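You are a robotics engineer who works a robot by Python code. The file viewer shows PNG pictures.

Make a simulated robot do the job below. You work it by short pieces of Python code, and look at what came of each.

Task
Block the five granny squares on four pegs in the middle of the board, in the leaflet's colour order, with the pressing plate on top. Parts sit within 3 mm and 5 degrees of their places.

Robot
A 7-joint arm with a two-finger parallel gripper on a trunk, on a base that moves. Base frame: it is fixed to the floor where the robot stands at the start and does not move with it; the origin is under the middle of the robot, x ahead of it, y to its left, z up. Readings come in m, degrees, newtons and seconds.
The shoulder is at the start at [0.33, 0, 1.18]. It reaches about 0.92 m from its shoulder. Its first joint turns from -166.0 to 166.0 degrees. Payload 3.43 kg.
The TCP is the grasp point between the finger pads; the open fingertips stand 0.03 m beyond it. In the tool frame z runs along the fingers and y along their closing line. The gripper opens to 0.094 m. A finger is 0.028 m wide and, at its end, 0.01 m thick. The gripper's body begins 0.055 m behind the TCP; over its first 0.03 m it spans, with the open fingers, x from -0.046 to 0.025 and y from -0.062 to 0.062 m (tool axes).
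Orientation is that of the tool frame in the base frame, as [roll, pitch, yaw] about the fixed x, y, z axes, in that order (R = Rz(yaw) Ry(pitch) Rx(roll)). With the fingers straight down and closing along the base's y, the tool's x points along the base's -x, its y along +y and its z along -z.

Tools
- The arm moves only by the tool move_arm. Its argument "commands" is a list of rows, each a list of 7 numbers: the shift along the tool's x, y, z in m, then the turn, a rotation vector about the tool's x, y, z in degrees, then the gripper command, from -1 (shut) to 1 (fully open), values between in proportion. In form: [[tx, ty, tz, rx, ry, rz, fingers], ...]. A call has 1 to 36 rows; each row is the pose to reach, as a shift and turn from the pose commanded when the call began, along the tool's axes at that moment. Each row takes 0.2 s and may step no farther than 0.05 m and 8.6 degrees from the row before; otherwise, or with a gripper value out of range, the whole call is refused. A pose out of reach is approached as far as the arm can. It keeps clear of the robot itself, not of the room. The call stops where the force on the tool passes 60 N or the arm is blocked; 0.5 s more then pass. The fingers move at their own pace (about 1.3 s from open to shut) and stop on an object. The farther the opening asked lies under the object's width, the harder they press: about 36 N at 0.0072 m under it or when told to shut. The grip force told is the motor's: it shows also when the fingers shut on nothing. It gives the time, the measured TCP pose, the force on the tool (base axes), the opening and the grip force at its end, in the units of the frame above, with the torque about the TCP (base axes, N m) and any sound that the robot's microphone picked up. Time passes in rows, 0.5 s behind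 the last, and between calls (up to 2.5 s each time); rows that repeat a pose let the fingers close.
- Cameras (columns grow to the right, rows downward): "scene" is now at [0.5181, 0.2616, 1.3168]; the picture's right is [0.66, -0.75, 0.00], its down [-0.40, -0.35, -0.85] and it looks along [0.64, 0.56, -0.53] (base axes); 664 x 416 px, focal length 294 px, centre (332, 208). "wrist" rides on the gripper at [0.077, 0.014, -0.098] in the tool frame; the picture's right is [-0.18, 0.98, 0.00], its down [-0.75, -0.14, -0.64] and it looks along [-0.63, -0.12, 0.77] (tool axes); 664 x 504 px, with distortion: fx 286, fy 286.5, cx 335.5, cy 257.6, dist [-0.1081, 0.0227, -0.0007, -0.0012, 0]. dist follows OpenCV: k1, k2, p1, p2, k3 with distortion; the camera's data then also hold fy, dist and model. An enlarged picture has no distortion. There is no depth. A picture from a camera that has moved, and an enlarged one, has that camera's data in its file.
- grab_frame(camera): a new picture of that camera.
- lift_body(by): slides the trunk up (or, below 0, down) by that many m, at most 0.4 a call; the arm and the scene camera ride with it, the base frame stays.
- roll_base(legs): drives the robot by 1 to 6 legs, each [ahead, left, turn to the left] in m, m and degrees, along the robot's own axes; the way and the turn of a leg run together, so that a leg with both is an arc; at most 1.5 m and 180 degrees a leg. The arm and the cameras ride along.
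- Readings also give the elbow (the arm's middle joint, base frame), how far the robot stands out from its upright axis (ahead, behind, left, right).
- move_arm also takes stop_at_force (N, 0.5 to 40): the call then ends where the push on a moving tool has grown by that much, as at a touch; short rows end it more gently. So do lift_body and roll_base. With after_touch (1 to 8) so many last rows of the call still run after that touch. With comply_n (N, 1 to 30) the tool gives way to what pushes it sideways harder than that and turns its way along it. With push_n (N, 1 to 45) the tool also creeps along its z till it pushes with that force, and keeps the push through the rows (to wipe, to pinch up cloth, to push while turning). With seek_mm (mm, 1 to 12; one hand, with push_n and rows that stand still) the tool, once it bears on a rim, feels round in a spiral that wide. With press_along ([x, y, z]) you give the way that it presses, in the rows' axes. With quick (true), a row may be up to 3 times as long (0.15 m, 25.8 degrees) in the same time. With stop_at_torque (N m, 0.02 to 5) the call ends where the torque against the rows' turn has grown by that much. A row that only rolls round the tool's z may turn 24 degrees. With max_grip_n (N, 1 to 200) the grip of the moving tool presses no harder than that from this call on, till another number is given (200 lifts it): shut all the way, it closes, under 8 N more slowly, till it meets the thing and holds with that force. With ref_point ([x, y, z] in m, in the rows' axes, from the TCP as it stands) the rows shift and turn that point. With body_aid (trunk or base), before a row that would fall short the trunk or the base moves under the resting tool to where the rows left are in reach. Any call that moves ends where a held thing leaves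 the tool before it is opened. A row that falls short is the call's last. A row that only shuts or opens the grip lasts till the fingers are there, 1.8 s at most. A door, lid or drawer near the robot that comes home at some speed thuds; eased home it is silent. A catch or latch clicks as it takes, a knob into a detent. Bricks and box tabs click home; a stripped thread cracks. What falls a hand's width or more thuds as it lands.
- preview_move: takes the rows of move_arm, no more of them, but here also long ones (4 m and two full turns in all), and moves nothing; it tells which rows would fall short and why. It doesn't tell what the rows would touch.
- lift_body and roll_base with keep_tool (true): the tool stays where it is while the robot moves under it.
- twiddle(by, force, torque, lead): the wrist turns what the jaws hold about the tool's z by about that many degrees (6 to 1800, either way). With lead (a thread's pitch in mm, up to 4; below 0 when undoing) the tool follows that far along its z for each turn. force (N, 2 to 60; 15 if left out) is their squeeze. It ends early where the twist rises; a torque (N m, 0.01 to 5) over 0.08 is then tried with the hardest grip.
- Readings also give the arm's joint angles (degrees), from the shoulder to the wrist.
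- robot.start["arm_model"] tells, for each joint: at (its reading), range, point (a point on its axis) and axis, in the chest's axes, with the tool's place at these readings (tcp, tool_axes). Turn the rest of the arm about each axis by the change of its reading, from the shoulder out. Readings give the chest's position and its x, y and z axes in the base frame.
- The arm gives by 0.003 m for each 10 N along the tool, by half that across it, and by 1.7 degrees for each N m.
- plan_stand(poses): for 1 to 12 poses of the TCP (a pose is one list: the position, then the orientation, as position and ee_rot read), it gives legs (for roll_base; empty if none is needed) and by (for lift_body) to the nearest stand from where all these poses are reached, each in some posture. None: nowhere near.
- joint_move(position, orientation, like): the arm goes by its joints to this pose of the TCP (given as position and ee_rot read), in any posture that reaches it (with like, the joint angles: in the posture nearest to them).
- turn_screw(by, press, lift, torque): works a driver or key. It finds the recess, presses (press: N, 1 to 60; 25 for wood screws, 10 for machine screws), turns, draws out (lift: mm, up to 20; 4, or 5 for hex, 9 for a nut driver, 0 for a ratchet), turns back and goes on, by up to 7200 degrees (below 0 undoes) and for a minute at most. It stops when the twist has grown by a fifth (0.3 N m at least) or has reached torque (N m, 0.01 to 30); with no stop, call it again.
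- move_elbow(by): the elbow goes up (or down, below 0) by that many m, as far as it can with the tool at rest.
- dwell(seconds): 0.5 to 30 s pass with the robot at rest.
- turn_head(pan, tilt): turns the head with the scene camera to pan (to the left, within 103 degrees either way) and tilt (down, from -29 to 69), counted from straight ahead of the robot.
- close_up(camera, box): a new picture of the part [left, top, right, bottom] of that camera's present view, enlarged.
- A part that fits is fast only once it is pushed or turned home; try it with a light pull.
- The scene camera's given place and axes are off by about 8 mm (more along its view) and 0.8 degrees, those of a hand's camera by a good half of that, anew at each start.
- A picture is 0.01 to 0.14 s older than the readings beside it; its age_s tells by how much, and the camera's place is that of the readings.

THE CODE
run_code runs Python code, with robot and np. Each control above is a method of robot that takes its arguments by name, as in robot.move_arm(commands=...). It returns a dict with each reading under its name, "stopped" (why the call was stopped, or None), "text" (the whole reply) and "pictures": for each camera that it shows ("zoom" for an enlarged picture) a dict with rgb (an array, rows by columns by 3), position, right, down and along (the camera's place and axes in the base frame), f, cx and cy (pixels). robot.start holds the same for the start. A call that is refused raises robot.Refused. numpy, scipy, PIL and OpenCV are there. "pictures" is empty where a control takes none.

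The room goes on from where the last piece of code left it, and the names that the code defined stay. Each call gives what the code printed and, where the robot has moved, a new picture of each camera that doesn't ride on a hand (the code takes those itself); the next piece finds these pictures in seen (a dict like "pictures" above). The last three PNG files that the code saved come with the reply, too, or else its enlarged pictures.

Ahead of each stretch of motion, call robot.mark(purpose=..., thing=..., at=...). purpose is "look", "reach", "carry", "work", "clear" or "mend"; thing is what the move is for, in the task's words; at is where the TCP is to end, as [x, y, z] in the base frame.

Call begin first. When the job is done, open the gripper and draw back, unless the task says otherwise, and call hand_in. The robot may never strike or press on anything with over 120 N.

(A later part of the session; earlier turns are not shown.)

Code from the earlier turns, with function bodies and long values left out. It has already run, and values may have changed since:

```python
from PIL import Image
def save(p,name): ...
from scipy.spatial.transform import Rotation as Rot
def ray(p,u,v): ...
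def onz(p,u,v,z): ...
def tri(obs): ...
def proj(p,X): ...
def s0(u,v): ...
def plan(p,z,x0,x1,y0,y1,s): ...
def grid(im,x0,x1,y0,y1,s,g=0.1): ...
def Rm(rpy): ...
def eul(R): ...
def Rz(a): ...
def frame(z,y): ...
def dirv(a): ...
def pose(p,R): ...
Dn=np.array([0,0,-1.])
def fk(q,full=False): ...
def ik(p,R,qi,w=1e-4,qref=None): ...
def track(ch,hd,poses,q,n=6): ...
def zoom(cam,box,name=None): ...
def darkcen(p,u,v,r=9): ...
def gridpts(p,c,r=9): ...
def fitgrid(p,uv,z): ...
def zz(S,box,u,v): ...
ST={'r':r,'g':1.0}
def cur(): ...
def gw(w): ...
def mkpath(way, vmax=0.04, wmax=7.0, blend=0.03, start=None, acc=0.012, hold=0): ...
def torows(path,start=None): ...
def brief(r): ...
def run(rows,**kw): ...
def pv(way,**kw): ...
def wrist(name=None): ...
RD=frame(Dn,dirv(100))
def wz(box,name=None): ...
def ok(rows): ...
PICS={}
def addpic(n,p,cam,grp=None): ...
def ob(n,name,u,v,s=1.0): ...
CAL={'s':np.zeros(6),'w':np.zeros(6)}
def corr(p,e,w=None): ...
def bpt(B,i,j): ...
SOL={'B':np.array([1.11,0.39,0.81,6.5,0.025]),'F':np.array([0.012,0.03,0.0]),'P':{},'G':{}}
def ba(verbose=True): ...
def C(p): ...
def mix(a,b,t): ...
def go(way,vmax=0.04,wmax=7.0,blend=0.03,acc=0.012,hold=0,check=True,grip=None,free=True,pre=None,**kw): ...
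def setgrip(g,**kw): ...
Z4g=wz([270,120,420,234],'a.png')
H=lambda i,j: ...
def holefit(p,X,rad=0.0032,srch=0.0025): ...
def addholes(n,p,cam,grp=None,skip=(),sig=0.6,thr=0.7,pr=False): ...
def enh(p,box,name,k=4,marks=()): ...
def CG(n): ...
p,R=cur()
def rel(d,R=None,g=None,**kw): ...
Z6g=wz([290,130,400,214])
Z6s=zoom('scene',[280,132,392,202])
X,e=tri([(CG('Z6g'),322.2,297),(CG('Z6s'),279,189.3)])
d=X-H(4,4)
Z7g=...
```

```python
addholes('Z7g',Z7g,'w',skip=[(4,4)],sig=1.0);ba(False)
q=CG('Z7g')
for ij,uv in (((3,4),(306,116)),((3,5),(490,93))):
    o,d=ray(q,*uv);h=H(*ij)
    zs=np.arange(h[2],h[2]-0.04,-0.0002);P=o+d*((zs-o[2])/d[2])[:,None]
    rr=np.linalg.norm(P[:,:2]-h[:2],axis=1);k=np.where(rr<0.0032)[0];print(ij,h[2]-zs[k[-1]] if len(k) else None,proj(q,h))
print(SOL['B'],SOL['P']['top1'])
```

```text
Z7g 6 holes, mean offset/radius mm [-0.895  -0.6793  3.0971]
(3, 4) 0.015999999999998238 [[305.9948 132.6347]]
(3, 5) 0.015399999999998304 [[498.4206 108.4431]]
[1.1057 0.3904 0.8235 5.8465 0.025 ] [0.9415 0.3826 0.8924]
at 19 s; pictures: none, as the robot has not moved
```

```python
def fetchpeg(k,ij,nm):
    t=SOL['P']['top%d'%k]+np.array([0.0003,0,0]);p=ST['cmd'][0]
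    robot.mark(purpose='clear', thing='peg', at=[p[0],p[1],0.94])
    setgrip(gw(0.017))
    robot.mark(purpose='reach', thing=nm, at=[t[0],t[1],0.888])
    go([([p[0],p[1],0.955],RD,None),([t[0],t[1],0.955],RD,None),([t[0],t[1],0.888],RD,None)],blend=0.015,acc=0.01)
    return t
def carrypeg(t,ij,nm):
    setgrip(-1);print('grasp',cur()[0])
    h=H(*ij)+np.array([0.001,0,0])
    robot.mark(purpose='carry', thing=nm, at=[h[0],h[1],0.891])
    go([([t[0],t[1],0.94],RD,-1),([h[0],h[1],0.94],RD,-1),([h[0],h[1],0.913],RD,-1)],blend=0.015,acc=0.01)
t=fetchpeg(1,(4,1),'second peg')
Z8g=wz([270,120,420,234],'a.png')
print(proj(C(Z8g),[cur()[0]+cur()[1]@np.array([0,0,z]) for z in (0.03,0.066)]))
```

```text
t 20.1 pos [1.1421 0.4315 0.8914] rot [180.0, -0.1, -170.2] F [-1.0, 0.1, -0.7] T [0.01, 0.01, 0.01] open 0.0169 ff 0.1 stop None
   q [-42.0, 78.5, 88.0, 77.3, -78.3, -89.5, -35.0] elbow [0.8512, 0.5958, 1.1075] chest [0.6023, 0.3318, 1.1796]
   > mean force: [-0.23, -0.14, 0.89]
   > joints allow a turn about the tool's z of: [200.0, -140.0]
t 23.1 pos [0.9416 0.3811 0.8878] rot [179.9, -0.1, -169.7] F [-0.6, -1.0, -0.6] T [-0.01, 0.04, -0.03] open 0.0169 ff 0.0 stop None
   q [-60.2, 75.0, 94.7, 121.3, -74.8, -93.9, -61.5] elbow [0.7563, 0.652, 1.0792] chest [0.6022, 0.3317, 1.1791]
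   > joints allow a turn about the tool's z of: [90.0, -120.0]
   err mm [-0.2058 -1.4934 -0.2   ] deg [0.0808 0.1161 0.2999]
[[329.4506 466.3648]
 [323.3623 324.8203]]
at 23 s; pictures: scene, a.png
```

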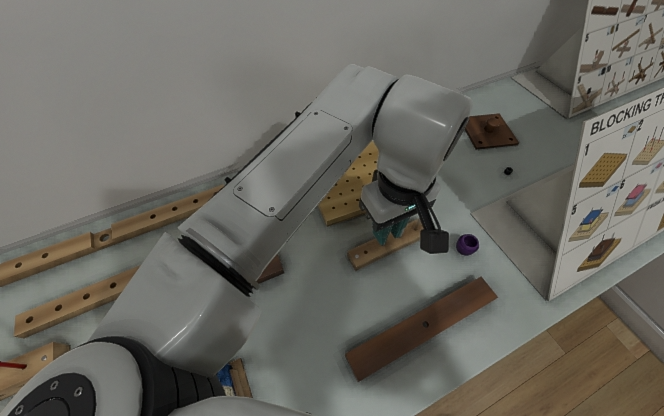

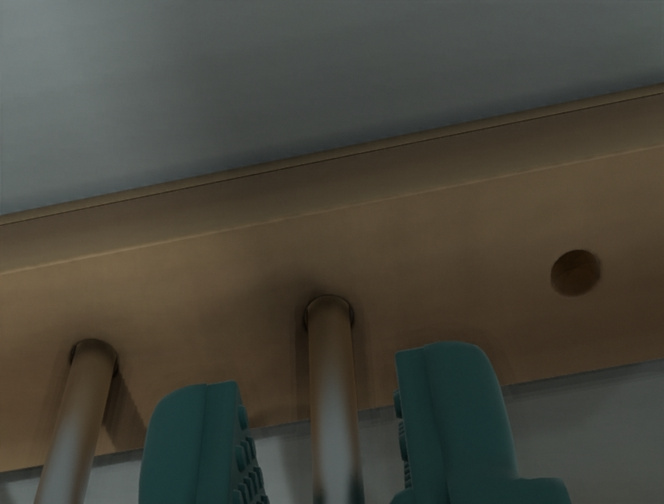

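```python
def carrypeg(t,ij,nm,dy=0.0):
    if abs(dy)>0:
        c=ST['cmd'];run([[0,dy,0,0,0,0,-1],[0,dy,0,0,0,0,-1]]+[[0,dy,0,0,0,0,-1]]*2);ST['cmd']=(c[0]+c[1][:,1]*dy,c[1])
    else: setgrip(-1)
    print('grasp',cur()[0])
    if ST['r']['finger_force']<20: setgrip(-1)
    h=H(*ij)+np.array([0.001,0,0]);t=ST['cmd'][0]
    robot.mark(purpose='carry', thing=nm, at=[h[0],h[1],0.891])
    go([([t[0],t[1],0.94],RD,-1),([h[0],h[1],0.94],RD,-1),([h[0],h[1],0.9135],RD,-1)],blend=0.015,acc=0.01)
def lookpeg(ij,tag):
    Zg=wz([290,130,400,214]);uv=proj(corr(seen_scene(),CAL['s']),H(*ij))[0]
    Zs=zoom('scene',[uv[0]-56,uv[1]-35,uv[0]+56,uv[1]+35]);Zs['tcp']=cur()
    addholes(tag+'g',Zg,'w',skip=[ij],sig=1.0);addholes(tag+'s',Zs,'s',skip=[ij]);ba(False)
    a=enh(Zg,(240,220,400,400),None,3,marks=proj(CG(tag+'g'),[H(*ij),H(*ij)+[0,0,0.007]]));b=enh(Zs,(277,130,387,238),None,5,marks=proj(CG(tag+'s'),[H(*ij),H(*ij)+[0,0,0.007]]))
    Image.fromarray(np.concatenate([a,b],1)).save('a.png');save(Zs,'b.png')
    o,d=ray(CG(tag+'g'),322.2,297);z=cur()[0][2]-0.082;print('tip if as before - hole',o+d*(z-o[2])/d[2]-H(*ij))
def seen_scene(): return robot.grab_frame(camera='scene')['pictures']['scene']
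carrypeg(t,(4,1),'second peg',dy=0.001)
lookpeg((4,1),'P2')
```

```text
t 24.4 pos [0.9418 0.3821 0.8886] rot [180.0, -0.1, -169.7] F [-0.5, -0.2, 1.7] T [-0.08, -0.05, 0.0] open 0.0048 ff 35.6 stop None
   q [-60.4, 75.0, 94.6, 121.3, -74.9, -93.9, -61.3] elbow [0.7577, 0.6571, 1.0829] chest [0.6022, 0.3317, 1.1791]
   > mean force: [0.31, -0.64, 1.29]
   > joints allow a turn about the tool's z of: [90.0, -120.0]
grasp [0.9418 0.3821 0.8886]
t 27.1 pos [1.1478 0.356  0.914 ] rot [179.9, 0.0, -169.7] F [-0.5, -0.2, -0.1] T [-0.01, 0.01, -0.01] open 0.0048 ff 36.3 stop None
   q [-34.4, 79.1, 85.6, 78.3, -78.4, -92.1, -43.5] elbow [0.8861, 0.5599, 1.1104] chest [0.6021, 0.3313, 1.1814]
   > joints allow a turn about the tool's z of: [210.0, -130.0]
   err mm [ 0.0731 -0.9264  0.5   ] deg [0.0984 0.0176 0.3   ]
P2g 6 holes, mean offset/radius mm [-0.3463 -0.2404  3.1629]
P2s 20 holes, mean offset/radius mm [-0.3079  0.1222  3.0525]
tip if as before - hole [0.0003 0.0008 0.0084]
at 27 s; pictures: scene, a.png, b.png
```

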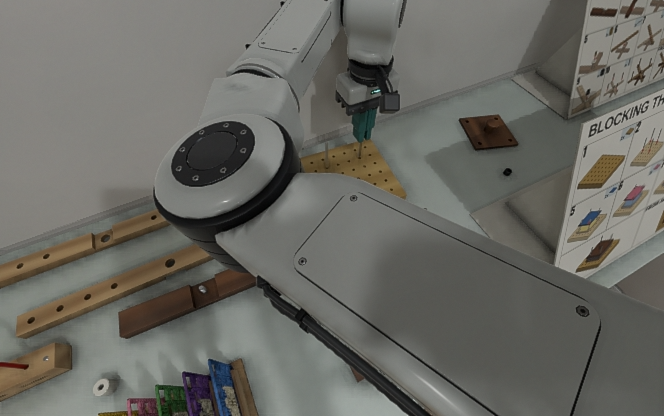

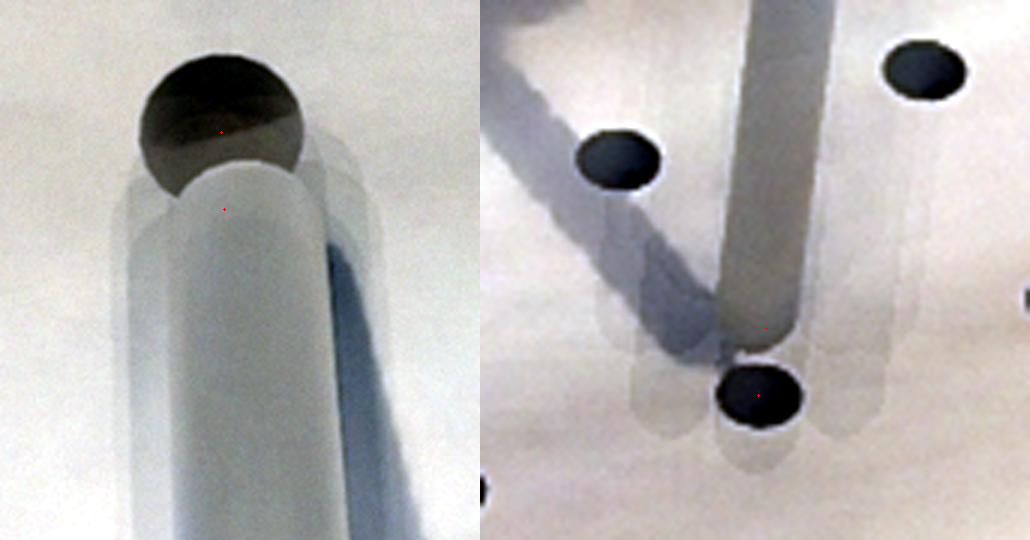

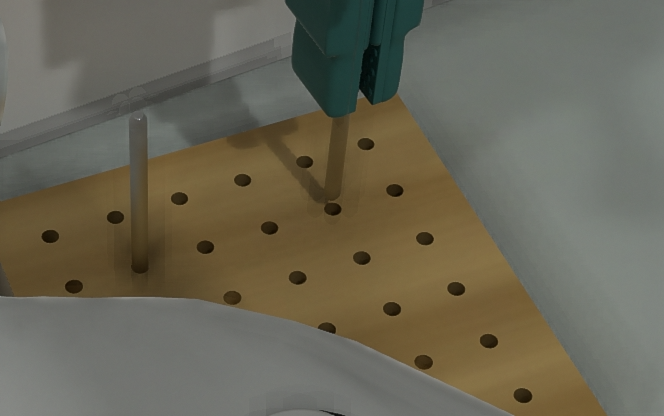

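```python
def seatpeg(tag,ij,uvg,uvs):
    X,e=tri([(CG(tag+'g'),*uvg),(CG(tag+'s'),*uvs)]);d=X-H(*ij);p,R=cur();print('tri',d,e,R.T@(X-p))
    X2=onz(CG(tag+'g'),*uvg,p[2]-0.082);d=(d+X2-H(*ij))/2;print('use',d)
    assert np.abs(d[:2]).max()<0.0025
    c=ST['cmd'][0];c1=c+[-d[0],-d[1],-0.003]
    go([(c1,ST['cmd'][1],-1),(c1+[0,0,-0.027],None,-1)],vmax=0.004,acc=0.003,blend=0.001,check=False,stop_at_force=6)
seatpeg('P2',(4,1),(322.2,298),(332.2,192.2))
Z9=wz([270,120,420,234],'a.png')
```

```text
tri [0.0002 0.0008 0.0087] [0.0001, 0.0001] [0.0008 0.0017 0.0817]
use [0.0003 0.0008 0.0085]
t 29.3 pos [1.1476 0.3562 0.892 ] rot [179.9, -0.1, -169.7] F [-0.7, 0.4, 1.3] T [-0.01, 0.08, 0.0] open 0.0048 ff 36.1 stop stopped in row 9: the force on the tool changed by as much as was asked; the commanded pose now lies on the row's line, as far along as the tool got
   q [-34.2, 77.1, 86.4, 77.6, -76.7, -90.8, -43.1] elbow [0.886, 0.5573, 1.1013] chest [0.602, 0.3313, 1.1813]
   > joints allow a turn about the tool's z of: [210.0, -130.0]
   > stopped in row 9: the force on the tool changed by as much as was asked; the commanded pose now lies on the row's line, as far along as the tool got
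at 29 s; pictures: scene, a.png
```

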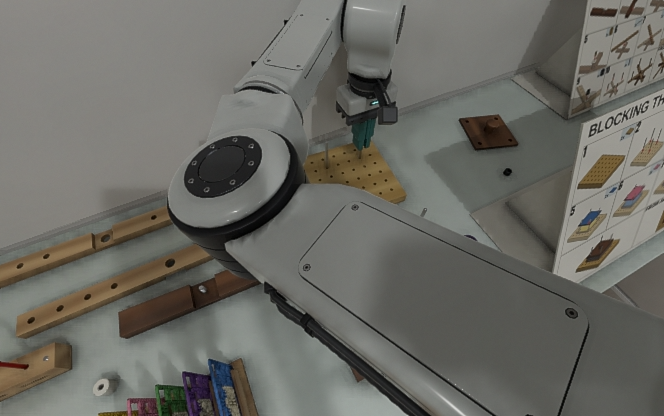

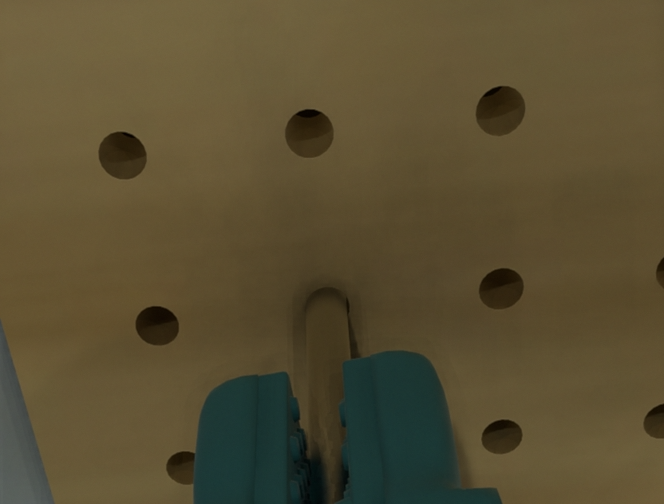

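```python
SOL['P']['top2']
def fetchpeg(k,nm):
    t=SOL['P']['top%d'%k]+np.array([0.0003,0.0005,0]);p=ST['cmd'][0]
    robot.mark(purpose='clear', thing='peg', at=[p[0],p[1],0.94])
    setgrip(gw(0.017))
    robot.mark(purpose='reach', thing=nm, at=[t[0],t[1],0.888])
    go([([p[0],p[1],0.955],RD,None),([t[0],t[1],0.955],RD,None),([t[0],t[1],0.888],RD,None)],blend=0.015,acc=0.01)
    p,R=cur();d=R.T@(SOL['P']['top%d'%k]-p);print('peg in tool',d)
    return t,d
t,d=fetchpeg(2,'third peg')
Z8g=wz([270,120,420,234],'c.png')
assert abs(d[1])<0.003
carrypeg(t,(1,4),'third peg',dy=float(d[1])*0.7 if abs(d[1])>0.0009 else 0)
lookpeg((1,4),'P3')
```

```text
t 30.4 pos [1.1477 0.3561 0.8928] rot [179.9, -0.1, -169.7] F [-0.4, 0.3, 1.2] T [0.01, 0.02, 0.04] open 0.0167 ff 0.1 stop None
   q [-34.3, 77.1, 86.4, 77.8, -76.6, -90.9, -43.3] elbow [0.886, 0.5573, 1.1013] chest [0.6021, 0.3313, 1.1814]
   > mean force: [-0.37, 0.22, 0.81]
   > joints allow a turn about the tool's z of: [210.0, -130.0]
t 33.3 pos [0.9476 0.3495 0.8862] rot [-179.8, 0.3, -170.2] F [-0.2, 0.4, -0.4] T [0.03, -0.01, 0.0] open 0.0167 ff 0.1 stop None
   q [-55.0, 73.0, 93.8, 120.8, -73.2, -95.2, -65.4] elbow [0.7854, 0.6392, 1.0705] chest [0.602, 0.3314, 1.181]
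   > joints allow a turn about the tool's z of: [120.0, -110.0]
   err mm [-0.4638  0.9242 -1.8   ] deg [-0.1454 -0.3299 -0.2005]
peg in tool [ 0.     -0.0015 -0.0062]
t 34.9 pos [0.9475 0.3479 0.8876] rot [-179.8, 0.3, -170.2] F [-0.7, 0.9, 0.3] T [0.0, 0.01, 0.01] open 0.0049 ff 35.7 stop None
   q [-54.9, 73.0, 93.7, 120.9, -73.3, -95.3, -65.5] elbow [0.7858, 0.6363, 1.0711] chest [0.602, 0.3313, 1.181]
   > mean force: [-0.26, -0.21, -0.05]
   > joints allow a turn about the tool's z of: [120.0, -110.0]
grasp [0.9475 0.3479 0.8876]
t 37.1 pos [1.0663 0.4233 0.9128] rot [-180.0, -0.2, -170.2] F [-0.9, 0.0, -0.3] T [0.0, 0.02, 0.0] open 0.0049 ff 35.6 stop None
   q [-51.1, 77.1, 87.1, 95.9, -77.5, -94.2, -43.8] elbow [0.8098, 0.6307, 1.1038] chest [0.6018, 0.333, 1.1821]
   > joints allow a turn about the tool's z of: [180.0, -130.0]
   err mm [ 0.8843 -0.4535 -0.7   ] deg [-0.0344  0.197  -0.2   ]
P3g 6 holes, mean offset/radius mm [-0.0395 -1.231   3.126 ]
P3s 23 holes, mean offset/radius mm [-0.071   0.0059  3.0364]
tip if as before - hole [0.0002 0.0006 0.0071]
at 37 s; pictures: scene, c.png, a.png, b.png
```

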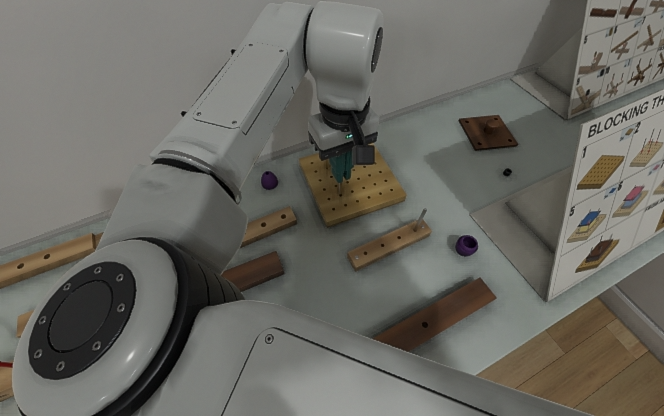

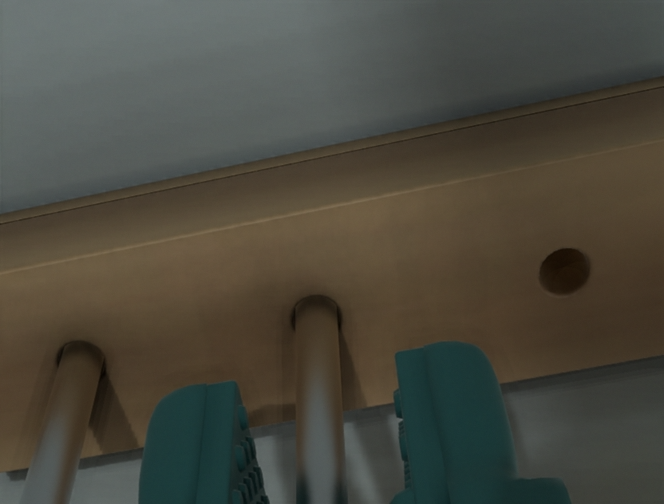

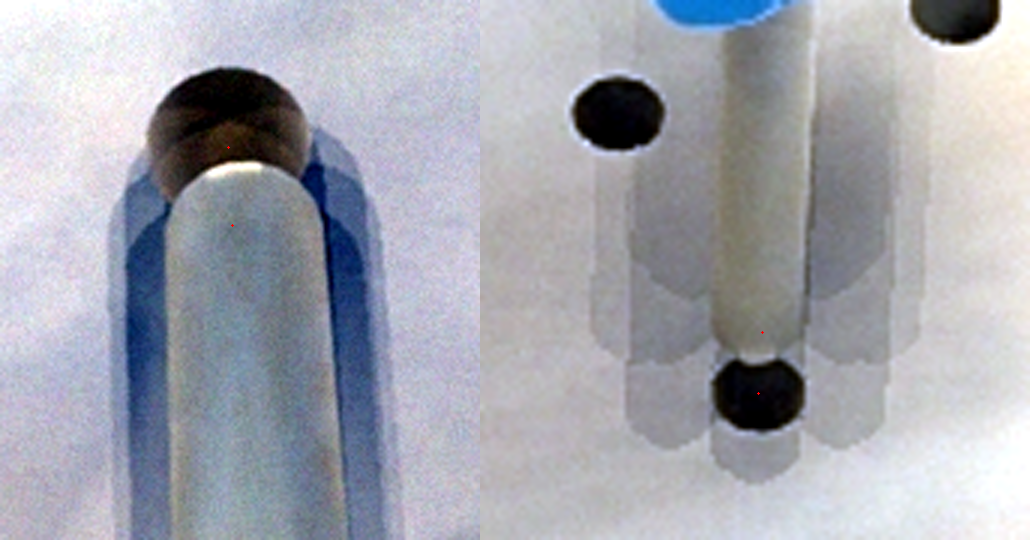

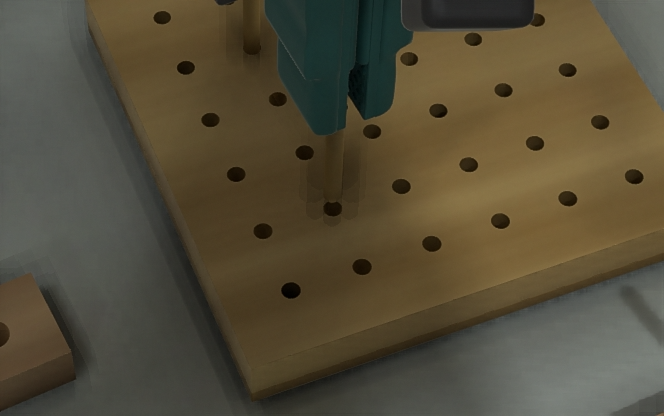

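```python
seatpeg('P3',(1,4),(321.5,298.3),(332.6,193.2))
assert cur()[0][2]<0.8935
t,d=fetchpeg(3,'fourth peg')
Z8g=wz([270,120,420,234],'c.png')
assert abs(d[1])<0.003
carrypeg(t,(1,1),'fourth peg',dy=float(d[1])*0.7 if abs(d[1])>0.0009 else 0)
lookpeg((1,1),'P4')
```

```text
tri [-0.0009  0.0005  0.0099] [0.0, 0.0] [0.0023 0.0013 0.0793]
use [-0.0003  0.0005  0.0085]
t 39.3 pos [1.0653 0.4236 0.8908] rot [-180.0, -0.2, -170.2] F [0.2, 0.3, 1.2] T [0.01, 0.06, 0.01] open 0.0049 ff 36.2 stop stopped in row 9: the force on the tool changed by as much as was asked; the commanded pose now lies on the row's line, as far along as the tool got
   q [-51.2, 75.2, 88.4, 95.2, -75.4, -92.9, -43.2] elbow [0.8068, 0.6285, 1.0864] chest [0.6018, 0.3329, 1.1821]
   > joints allow a turn about the tool's z of: [210.0, -140.0]
   > stopped in row 9: the force on the tool changed by as much as was asked; the commanded pose now lies on the row's line, as far along as the tool got
t 40.3 pos [1.0655 0.4237 0.8903] rot [-180.0, -0.2, -170.2] F [-0.2, -0.6, -0.1] T [0.01, 0.0, 0.02] open 0.0168 ff 0.2 stop None
   q [-51.2, 75.1, 88.5, 95.1, -75.4, -92.9, -43.1] elbow [0.808, 0.6259, 1.0862] chest [0.6019, 0.333, 1.1821]
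   > mean force: [-0.09, 0.03, 0.65]
   > joints allow a turn about the tool's z of: [210.0, -140.0]
t 43.0 pos [0.9564 0.3133 0.887 ] rot [-180.0, 0.2, -169.9] F [-0.4, 0.5, 0.4] T [0.02, 0.01, -0.03] open 0.0168 ff 0.1 stop None
   q [-48.1, 75.3, 95.2, 119.3, -74.5, -92.6, -71.5] elbow [0.8203, 0.6177, 1.0864] chest [0.6018, 0.3329, 1.1825]
   > joints allow a turn about the tool's z of: [180.0, -110.0]
   err mm [ 1.6027 -0.6418 -1.    ] deg [ 0.0349 -0.1969  0.1   ]
peg in tool [ 0.0018  0.0005 -0.005 ]
t 44.0 pos [0.9553 0.3138 0.8891] rot [-180.0, 0.2, -169.9] F [-0.2, -0.9, 0.4] T [0.02, 0.02, -0.03] open 0.0045 ff 36.1 stop None
   q [-48.1, 75.3, 95.1, 119.3, -74.6, -92.6, -71.5] elbow [0.8238, 0.6144, 1.0868] chest [0.6018, 0.3329, 1.1825]
   > mean force: [0.09, -0.02, 0.17]
   > joints allow a turn about the tool's z of: [180.0, -110.0]
grasp [0.9553 0.3138 0.8891]
t 46.2 pos [1.0735 0.3482 0.9133] rot [-180.0, 0.2, -169.9] F [0.7, -0.1, -0.2] T [0.0, -0.01, -0.01] open 0.0045 ff 36.5 stop None
   q [-42.3, 78.3, 88.7, 96.2, -78.4, -92.3, -53.6] elbow [0.8531, 0.5949, 1.112] chest [0.6026, 0.3315, 1.1862]
   > joints allow a turn about the tool's z of: [220.0, -120.0]
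   err mm [ 0.4472 -1.0601 -0.2   ] deg [ 0.0349 -0.1969  0.1   ]
P4g 6 holes, mean offset/radius mm [-0.7356  0.3381  3.1475]
P4s 25 holes, mean offset/radius mm [-0.1466  0.039   3.0294]
tip if as before - hole [0.0007 0.0005 0.0076]
at 46 s; pictures: scene, c.png, a.png, b.png
```

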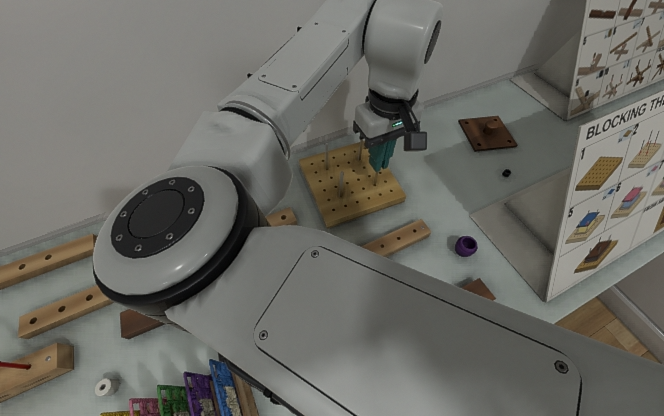

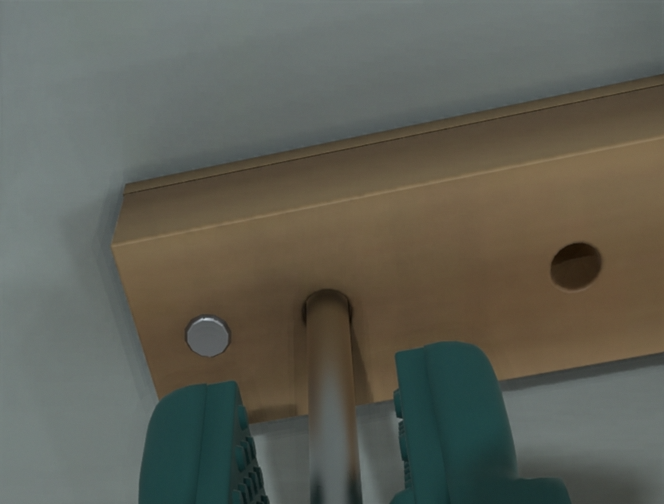

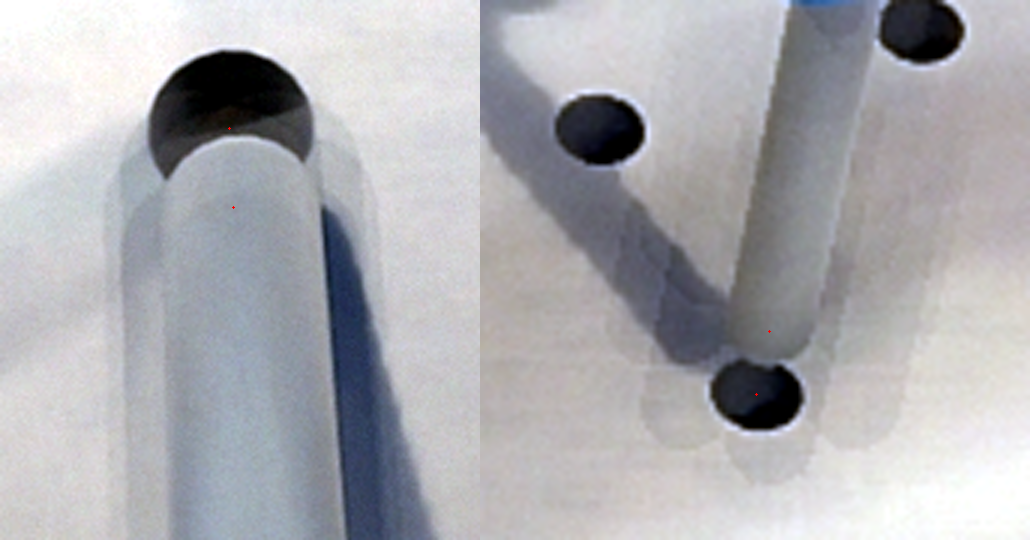

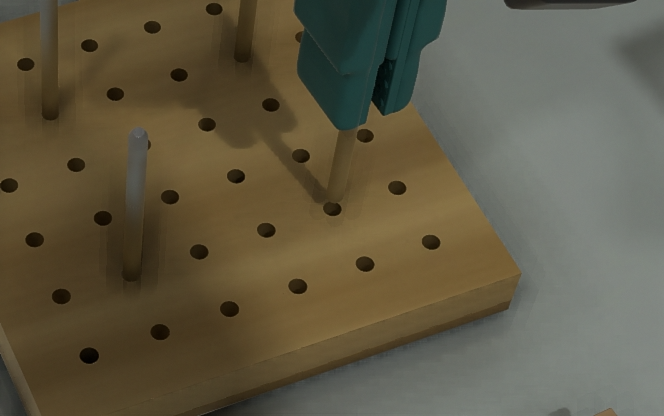

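```python
def seatpeg(tag,ij,uvg,uvs,L=0.082):
    X,e=tri([(CG(tag+'g'),*uvg),(CG(tag+'s'),*uvs)]);d=X-H(*ij);p,R=cur();print('tri',d,e,R.T@(X-p))
    X2=onz(CG(tag+'g'),*uvg,p[2]-L);d=(d+X2-H(*ij))/2;print('use',d)
    assert np.abs(d[:2]).max()<0.0025
    c=ST['cmd'][0];c1=c+[-d[0],-d[1],-0.003]
    go([(c1,ST['cmd'][1],-1),(c1+[0,0,-0.027],None,-1)],vmax=0.004,acc=0.003,blend=0.001,check=False,stop_at_force=6)
seatpeg('P4',(1,1),(320.7,290.2),(334.0,193.8),L=0.083)
Z9=wz([130,100,530,404],'a.png')
for c in ('blueF','purpF','greenF','pinkF'): print(c,SOL['P'][c])
for nm,uv in (('blueN',(185,268)),('purpN',(270,252)),('greenN',(359,240)),('pinkN',(450,220))):
    print(nm,onz(CG('Zr1'),*uv,0.9033))
for nm,uv in (('blueN',(317,238)),('purpN',(275,214)),('greenN',(229,193)),('pinkN',(185,174)),('yelN',(144,154)),('yelF',(274,60))):
    print(nm,onz(CG('S0'),*s0(*uv)[1:],0.9033))
for nm,uv in (('blueB',(163,141)),('purpB',(236,128)),('greenB',(310,114)),('pinkB',(385,99)),('yelB',(461,85))):
    print(nm,onz(CG('Zr1'),*uv,0.809))
```

```text
tri [-0.0004  0.0004  0.0086] [0.0002, 0.0002] [0.002  0.0018 0.081 ]
use [-0.      0.0004  0.0076]
t 48.5 pos [1.0746 0.3486 0.8918] rot [-180.0, 0.2, -169.9] F [0.5, 0.3, 3.1] T [0.04, -0.01, 0.02] open 0.0045 ff 35.9 stop stopped in row 9: the force on the tool changed by as much as was asked; the commanded pose now lies on the row's line, as far along as the tool got
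   q [-42.3, 77.7, 90.8, 95.6, -77.6, -90.2, -53.4] elbow [0.8538, 0.5931, 1.1032] chest [0.6022, 0.3321, 1.1826]
   > joints allow a turn about the tool's z of: [220.0, -130.0]
   > stopped in row 9: the force on the tool changed by as much as was asked; the commanded pose now lies on the row's line, as far along as the tool got
blueF [0.822  0.6623 0.9035]
purpF [0.8167 0.6921 0.9033]
greenF [0.8114 0.7221 0.9029]
pinkF [0.8061 0.7519 0.9028]
blueN [0.7293 0.6456 0.9033]
purpN [0.7233 0.6745 0.9033]
greenN [0.7191 0.7043 0.9033]
pinkN [0.7119 0.7337 0.9033]
blueN [0.7273 0.6473 0.9033]
purpN [0.7241 0.6761 0.9033]
greenN [0.7181 0.7061 0.9033]
pinkN [0.7118 0.7352 0.9033]
yelN [0.7066 0.765  0.9033]
yelF [0.799  0.7808 0.9033]
blueB [0.7272 0.6448 0.809 ]
purpB [0.722  0.6745 0.809 ]
greenB [0.7164 0.7041 0.809 ]
pinkB [0.7106 0.7335 0.809 ]
yelB [0.7052 0.7628 0.809 ]
at 49 s; pictures: scene, a.png
```

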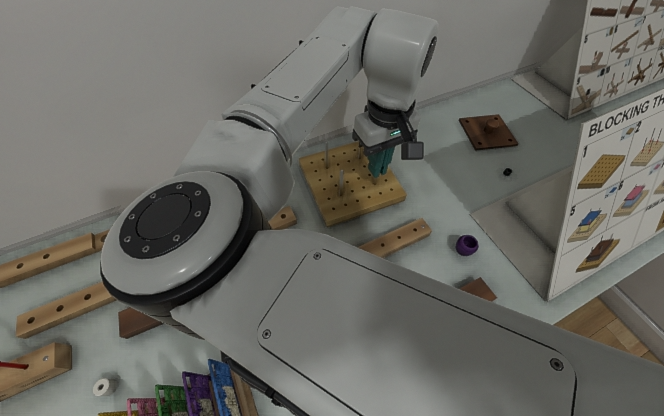

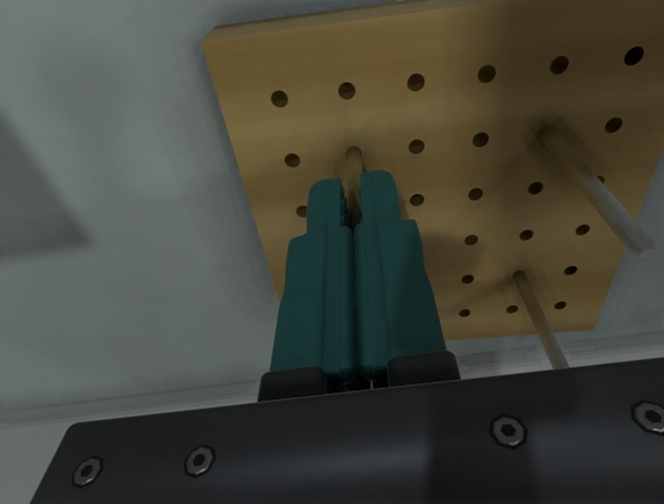

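```python
addholes('Z9',Z9,'w',skip=[(1,1),(1,4),(4,4),(4,1)],sig=0.6)
p=ST['cmd'][0];RR=frame(Dn,dirv(100.3))
way=[([p[0],p[1],0.965],RD,None),([0.90,0.60,0.99],RR,None),([0.770,0.6836,0.99],RR,gw(0.017)),([0.770,0.6836,0.948],RR,gw(0.017))]
ST['g']=gw(0.017)
assert ok(torows(mkpath(way,start=ST['cmd'],blend=0.02),ST['cmd']))
robot.mark(purpose='clear', thing='fourth peg', at=[p[0],p[1],0.95])
setgrip(gw(0.017))
robot.mark(purpose='reach', thing='purple square', at=[0.770,0.6836,0.907])
go(way,blend=0.02)
ZA=wz([200,30,480,330],'a.png')
ZAs=zoom('scene',[290,115,430,230],'b.png')
```

```text
Z9 13 holes, mean offset/radius mm [-0.514  -0.2305  2.959 ]
t 49.4 pos [1.0739 0.3496 0.8908] rot [-180.0, 0.1, -169.9] F [-0.3, 0.1, 0.0] T [0.0, 0.04, 0.02] open 0.0169 ff 0.1 stop None
   q [-42.4, 77.6, 90.8, 95.8, -77.5, -90.2, -53.4] elbow [0.8504, 0.5955, 1.1033] chest [0.6023, 0.3321, 1.1827]
   > mean force: [0.2, 0.07, 0.76]
   > joints allow a turn about the tool's z of: [220.0, -130.0]
t 53.2 pos [0.771  0.6849 0.948 ] rot [-179.9, 0.1, -169.9] F [-0.3, 0.1, 1.0] T [0.04, 0.0, -0.02] open 0.0169 ff 0.1 stop None
   q [-111.7, 80.9, 87.4, 113.7, -82.9, -95.9, -1.5] elbow [0.4415, 0.6615, 1.1237] chest [0.6018, 0.3316, 1.1809]
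   > joints allow a turn about the tool's z of: [170.0, -170.0]
   err mm [ 1.   1.3 -0. ] deg [-0.0807 -0.1161 -0.2001]
at 53 s; pictures: scene, a.png, b.png
```

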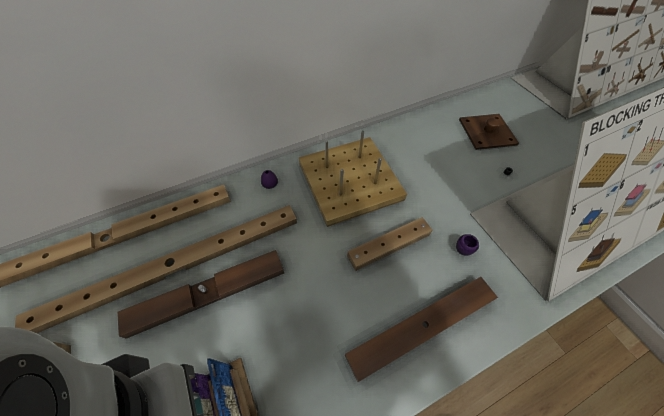

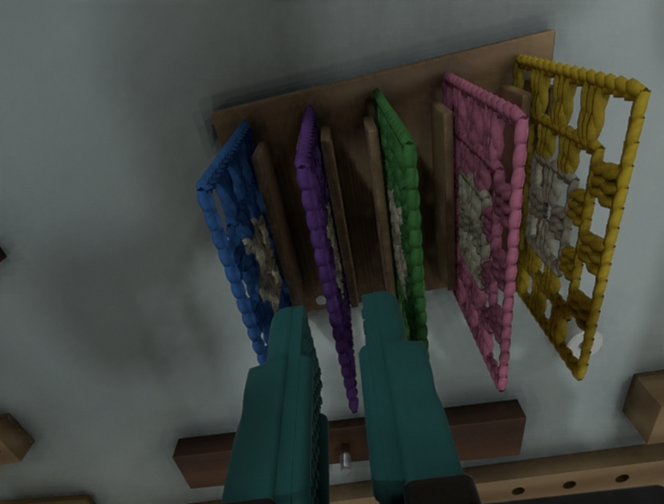

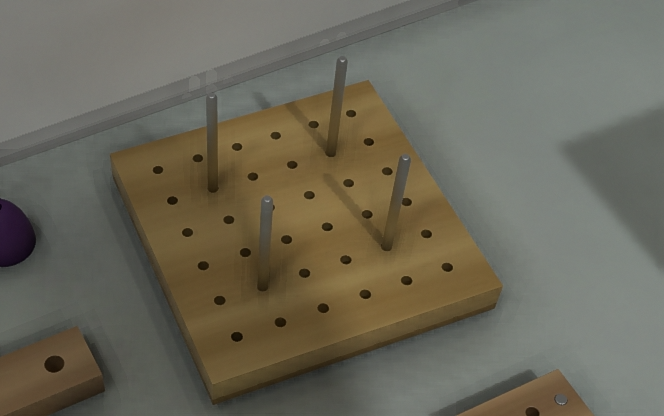

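```python
addpic('ZA',ZA,'w')
for nm,uv in (('purpF',(354,408)),('pinkF',(501,386)),('rNL',(553,33)),('rNR',(213,114))): ob('ZA',nm,*uv,2)
for nm,a,b,c in (('blueN',(206,191),(185,268),(317,238)),('purpN',(305,163),(270,252),(275,214)),('greenN',(409,147),(359,240),(229,193)),('pinkN',(521,119),(450,220),(185,174))):
    ob('ZA',nm,*a,3);ob('Zr1',nm,*b,3);ob('S0',nm,*s0(*c)[1:],0.8)
ob('ZA','yelN',641,90,3);ob('S0','yelN',*s0(144,154)[1:],0.8);ob('ZA','yelF',581,374,3);ob('S0','yelF',*s0(274,60)[1:],0.8)
addholes('ZAs',ZAs,'s',skip=[(1,1),(1,4),(4,4),(4,1)])
ba(False)
for c in ('blue','purp','green','pink','yel'):
    N,F=SOL['P'][c+'N'],SOL['P'][c+'F'];print(c,N,F,(N+F)/2,np.linalg.norm(N-F),np.degrees(np.arctan2(*(F-N)[1::-1])))
p,R=cur();print(R.T@(SOL['P']['purpN']-p),R.T@(SOL['P']['purpF']-p), SOL['G']['ZA'])
print(SOL['B'],CAL)
ZT=zoom('scene',[308,122,408,205],'a.png')
for ij in ((1,1),(1,4),(4,4),(4,1)): print(ij,proj(CG('ZAs'),H(*ij)+[0,0,0.073]))
```

```text
ZAs 30 holes, mean offset/radius mm [-0.0336  0.1252  2.9286]
blue [0.728  0.6458 0.905 ] [0.8222 0.6624 0.9035] [0.7751 0.6541 0.9042] 0.09564424605953371 9.997485295071415
purp [0.7218 0.6748 0.9051] [0.8168 0.6919 0.9038] [0.7693 0.6834 0.9044] 0.0965384508955658 10.246580472382089
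green [0.7173 0.7039 0.9059] [0.8116 0.7221 0.9029] [0.7645 0.713  0.9044] 0.09603077674069235 10.933019736366116
pink [0.7111 0.7333 0.9051] [0.8062 0.7517 0.9031] [0.7587 0.7425 0.9041] 0.09690536986654538 10.984491043142436
yel [0.705  0.7615 0.9067] [0.8007 0.7822 0.9027] [0.7528 0.7718 0.9047] 0.09791999574167644 12.20305374951269
[ 0.0503 -0.0013  0.0429] [-0.0462 -0.001   0.0443] [ 0.0001 -0.0001 -0.     -0.0001  0.      0.    ]
[1.1056 0.3903 0.8236 5.8049 0.025 ] {'s': array([-0.0083, -0.0035, -0.0201, -0.0039,  0.0123,  0.01  ]), 'w': array([-0.0049, -0.006 ,  0.0013, -0.0056, -0.0049,  0.0064])}
(1, 1) [[404.6806 157.0853]]
(1, 4) [[266.5332 199.1269]]
(4, 4) [[211.2602  95.845 ]]
(4, 1) [[341.7904  59.3218]]
at 53 s; pictures: a.png
```

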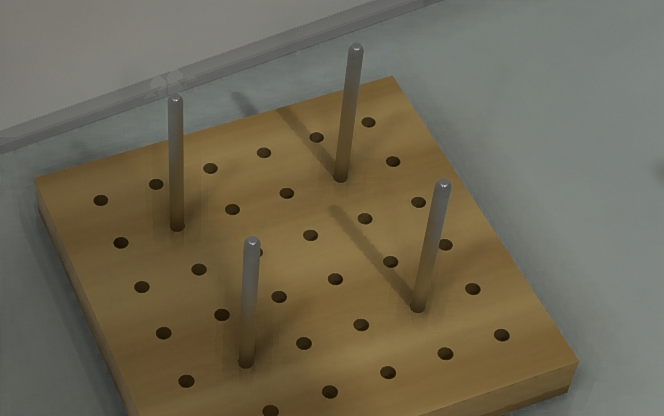

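```python
Zu=np.array([0,0,1.])
def RPl(tau):
    a=dirv(SOL['B'][3]);t=np.radians(tau);return frame(a*np.cos(t)-Zu*np.sin(t),Zu*np.cos(t)+a*np.sin(t))
BC=lambda z: np.array([SOL['B'][0],SOL['B'][1],z])
def slerp(A,B,t): return A@Rot.from_rotvec(Rot.from_matrix(A.T@B).as_rotvec()*t).as_matrix()
def carryway(g,Rg,zc=0.925,tau=8,off=np.array([0,0,0.0515])):
    Rp=RPl(tau);T=BC(zc)-Rp@off;a=dirv(10.3)
    return [(g+[0,0,0.065],Rg,-1),(g+a*0.115+[0,0,0.115],Rg,-1),(np.array([1.0,0.55,1.02]),slerp(Rg,Rp,0.5),-1),(T+[0,0,0.04],Rp,-1),(T,Rp,-1)]
g=np.array([0.7693,0.6834,0.908])
way=carryway(g,RR)
path=mkpath(way,start=(g,RR),blend=0.025);print(len(path))
print(robot.preview_move(commands=torows([(g,RR,-1)]+path+[(way[-1][0]-[0,0,0.055],way[-1][1],-1)],ST['cmd']))['text'])
def sim(path,q=None,every=2):
    r=ST['r'];ch=np.array(r['chest position']);Rb=np.array(r['chest axes']).T;q=np.array(r['joint angles']) if q is None else q
    for k,(p,R,_) in enumerate(path):
        q,e=ik(Rb.T@(p-ch),Rb.T@R,q)
        pts=fk(q,True)[2]@Rb.T+ch
        if k%every==0 or k==len(path)-1:print(k,np.round(q),'%.3f'%e,'tcp',p.round(3),'elb',pts[3].round(3),'wr',pts[5].round(3))
    return q
sim(path+[(way[-1][0]-[0,0,0.055],way[-1][1],-1)])
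```

```text
26
every row is in reach
0 [-112.   79.   90.  113.  -79.  -94.   -1.] 0.000 tcp [0.769 0.683 0.919] elb [0.44  0.66  1.108] wr [0.769 0.683 1.124]
2 [-110.   83.   85.  113.  -85.  -97.   -3.] 0.000 tcp [0.777 0.685 0.972] elb [0.449 0.669 1.138] wr [0.777 0.685 1.177]
4 [-99.  86.  82. 104. -88. -99.  -5.] 0.000 tcp [0.842 0.697 1.005] elb [0.515 0.694 1.161] wr [0.842 0.697 1.21 ]
6 [-92.  88.  80. 102. -87. -97.  -6.] 0.000 tcp [0.894 0.689 1.023] elb [0.559 0.702 1.175] wr [0.884 0.678 1.227]
8 [-91.  88.  80. 111. -80. -92.  -7.] 0.000 tcp [0.92  0.654 1.022] elb [0.569 0.703 1.175] wr [0.885 0.617 1.221]
10 [-88.  88.  80. 120. -71. -88.  -9.] 0.000 tcp [0.947 0.619 1.021] elb [0.587 0.704 1.176] wr [0.884 0.562 1.208]
12 [-84.  88.  81. 126. -61. -85. -11.] 0.000 tcp [0.974 0.584 1.021] elb [0.612 0.704 1.176] wr [0.881 0.513 1.189]
14 [-80.  88.  84. 132. -50. -84. -12.] 0.000 tcp [0.999 0.549 1.019] elb [0.64  0.702 1.174] wr [0.878 0.471 1.165]
16 [-76.  87.  89. 139. -36. -84. -13.] 0.000 tcp [1.013 0.512 1.009] elb [0.665 0.699 1.164] wr [0.866 0.435 1.129]
18 [-72.  86.  95. 143. -21. -84. -13.] 0.000 tcp [1.025 0.474 0.998] elb [0.692 0.692 1.15 ] wr [0.856 0.406 1.091]
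20 [-67.  84. 103. 145.  -5. -84. -10.] 0.000 tcp [1.038 0.437 0.987] elb [0.718 0.683 1.136] wr [0.85  0.384 1.052]
22 [-63.  83. 110. 145.  11. -82.  -7.] 0.000 tcp [1.05  0.399 0.976] elb [0.744 0.671 1.123] wr [0.851 0.369 1.014]
24 [-61.  80. 118. 142.  21. -81.  -7.] 0.000 tcp [1.055 0.385 0.943] elb [0.751 0.663 1.099] wr [0.853 0.365 0.972]
26 [-60.  74. 126. 135.  32. -79. -10.] 0.000 tcp [1.055 0.385 0.877] elb [0.748 0.651 1.058] wr [0.853 0.365 0.906]
at 53 s; pictures: scene
```

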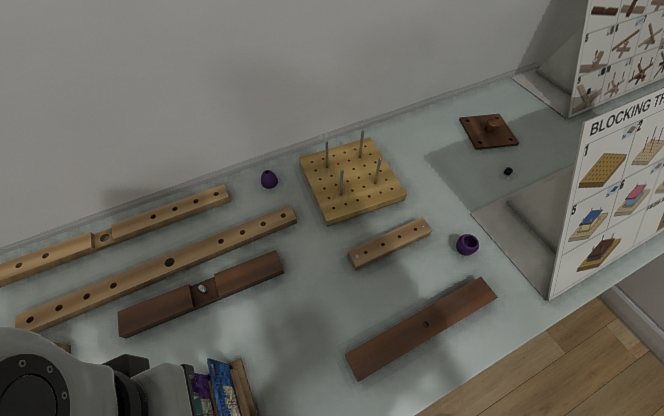

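```python
g=np.array([0.7693,0.6834,0.908])
go([(g-[0.0003,0.0004,0],RR,gw(0.017))],acc=0.008)
setgrip(-1)
ZB=wz([200,60,480,330],'a.png')
```

```text
t 54.4 pos [0.7684 0.6844 0.9072] rot [-180.0, 0.1, -169.9] F [-0.3, 0.0, -0.8] T [0.04, 0.0, 0.01] open 0.0169 ff 0.1 stop None
   q [-112.6, 77.4, 91.3, 113.3, -78.0, -93.6, -0.5] elbow [0.437, 0.6574, 1.0977] chest [0.6018, 0.3316, 1.1809]
   > joints allow a turn about the tool's z of: [170.0, -180.0]
   err mm [-0.6  1.4 -0.8] deg [ 0.0177 -0.0984 -0.2   ]
t 55.2 pos [0.768  0.6848 0.9071] rot [-180.0, 0.2, -169.9] F [-0.2, -0.4, 0.3] T [0.0, -0.07, -0.04] open 0.0083 ff 35.4 stop None
   q [-112.6, 77.4, 91.3, 113.3, -78.0, -93.6, -0.5] elbow [0.4379, 0.6562, 1.0994] chest [0.6018, 0.3316, 1.1809]
   > mean force: [0.03, 0.06, 0.38]
   > joints allow a turn about the tool's z of: [170.0, -180.0]
at 55 s; pictures: scene, a.png
```

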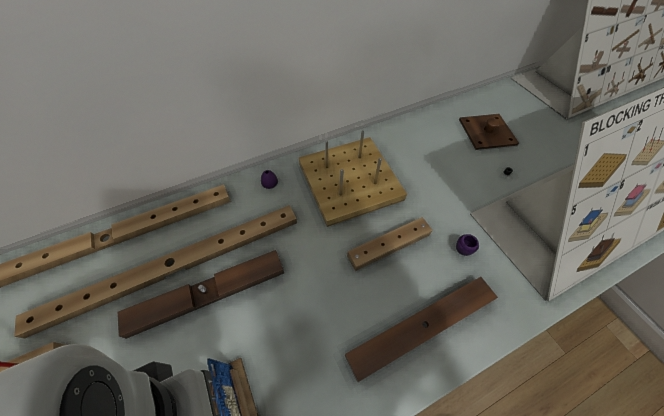

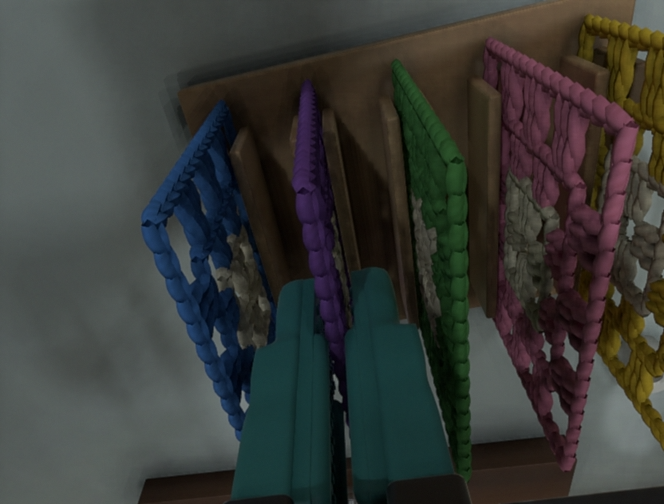

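```python
Z=wz([300,160,400,300],'a.png');Z=wz([290,80,400,200],'b.png')
print(proj(C(ZB),[cur()[0]+cur()[1]@np.array(v) for v in ([0.0135,-0.0049,0.03],[0.0135,0.0049,0.03],[0.048,0,0.002],[0.048,0,0.098])]))
```

```text
[[317.1526 279.7256]
 [351.9086 273.6417]
 [305.0813 192.7168]
 [312.3657  87.0307]]
at 55 s; pictures: a.png, b.png
```

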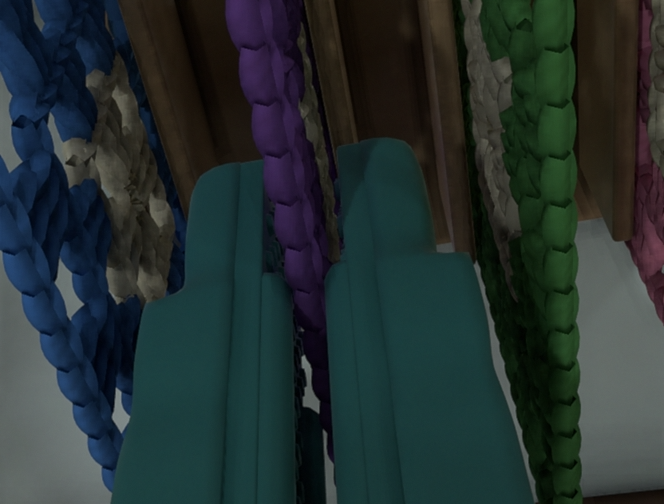

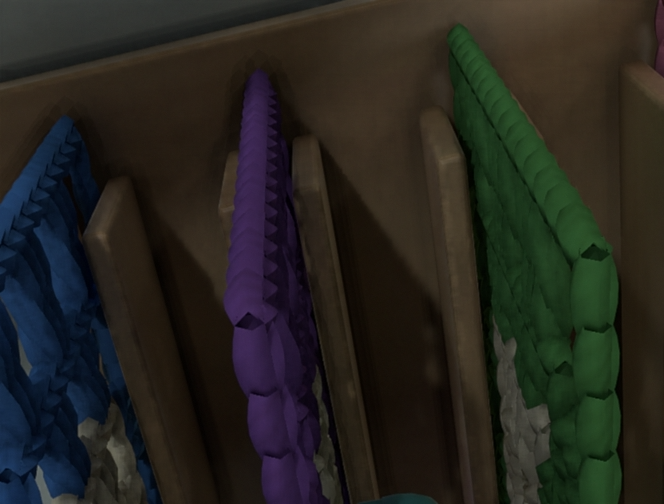

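```python
robot.mark(purpose='carry', thing='purple square', at=list(BC(0.875)-RPl(8)@np.array([0,0,0.0515])))
go(carryway(ST['cmd'][0],RR,zc=0.918),blend=0.025,acc=0.01)
ZC=wrist('a.png')
ZCs=zoom('scene',[300,115,412,200],'b.png');ZCs['tcp']=cur()
```

```text
t 61.0 pos [1.054  0.3837 0.924 ] rot [98.2, 0.2, 96.1] F [0.4, 0.0, 0.7] T [0.0, -0.01, -0.02] open 0.0083 ff 35.9 stop None
   q [-66.4, 71.6, 116.7, 140.9, 23.9, -75.2, 0.6] elbow [0.716, 0.6602, 1.0453] chest [0.6029, 0.3328, 1.1785]
   > joints allow a turn about the tool's z of: [50.0, -260.0]
   err mm [-0.8658 -1.4231 -1.1674] deg [-0.2197  0.1782  0.2947]
at 61 s; pictures: scene, a.png, b.png
```

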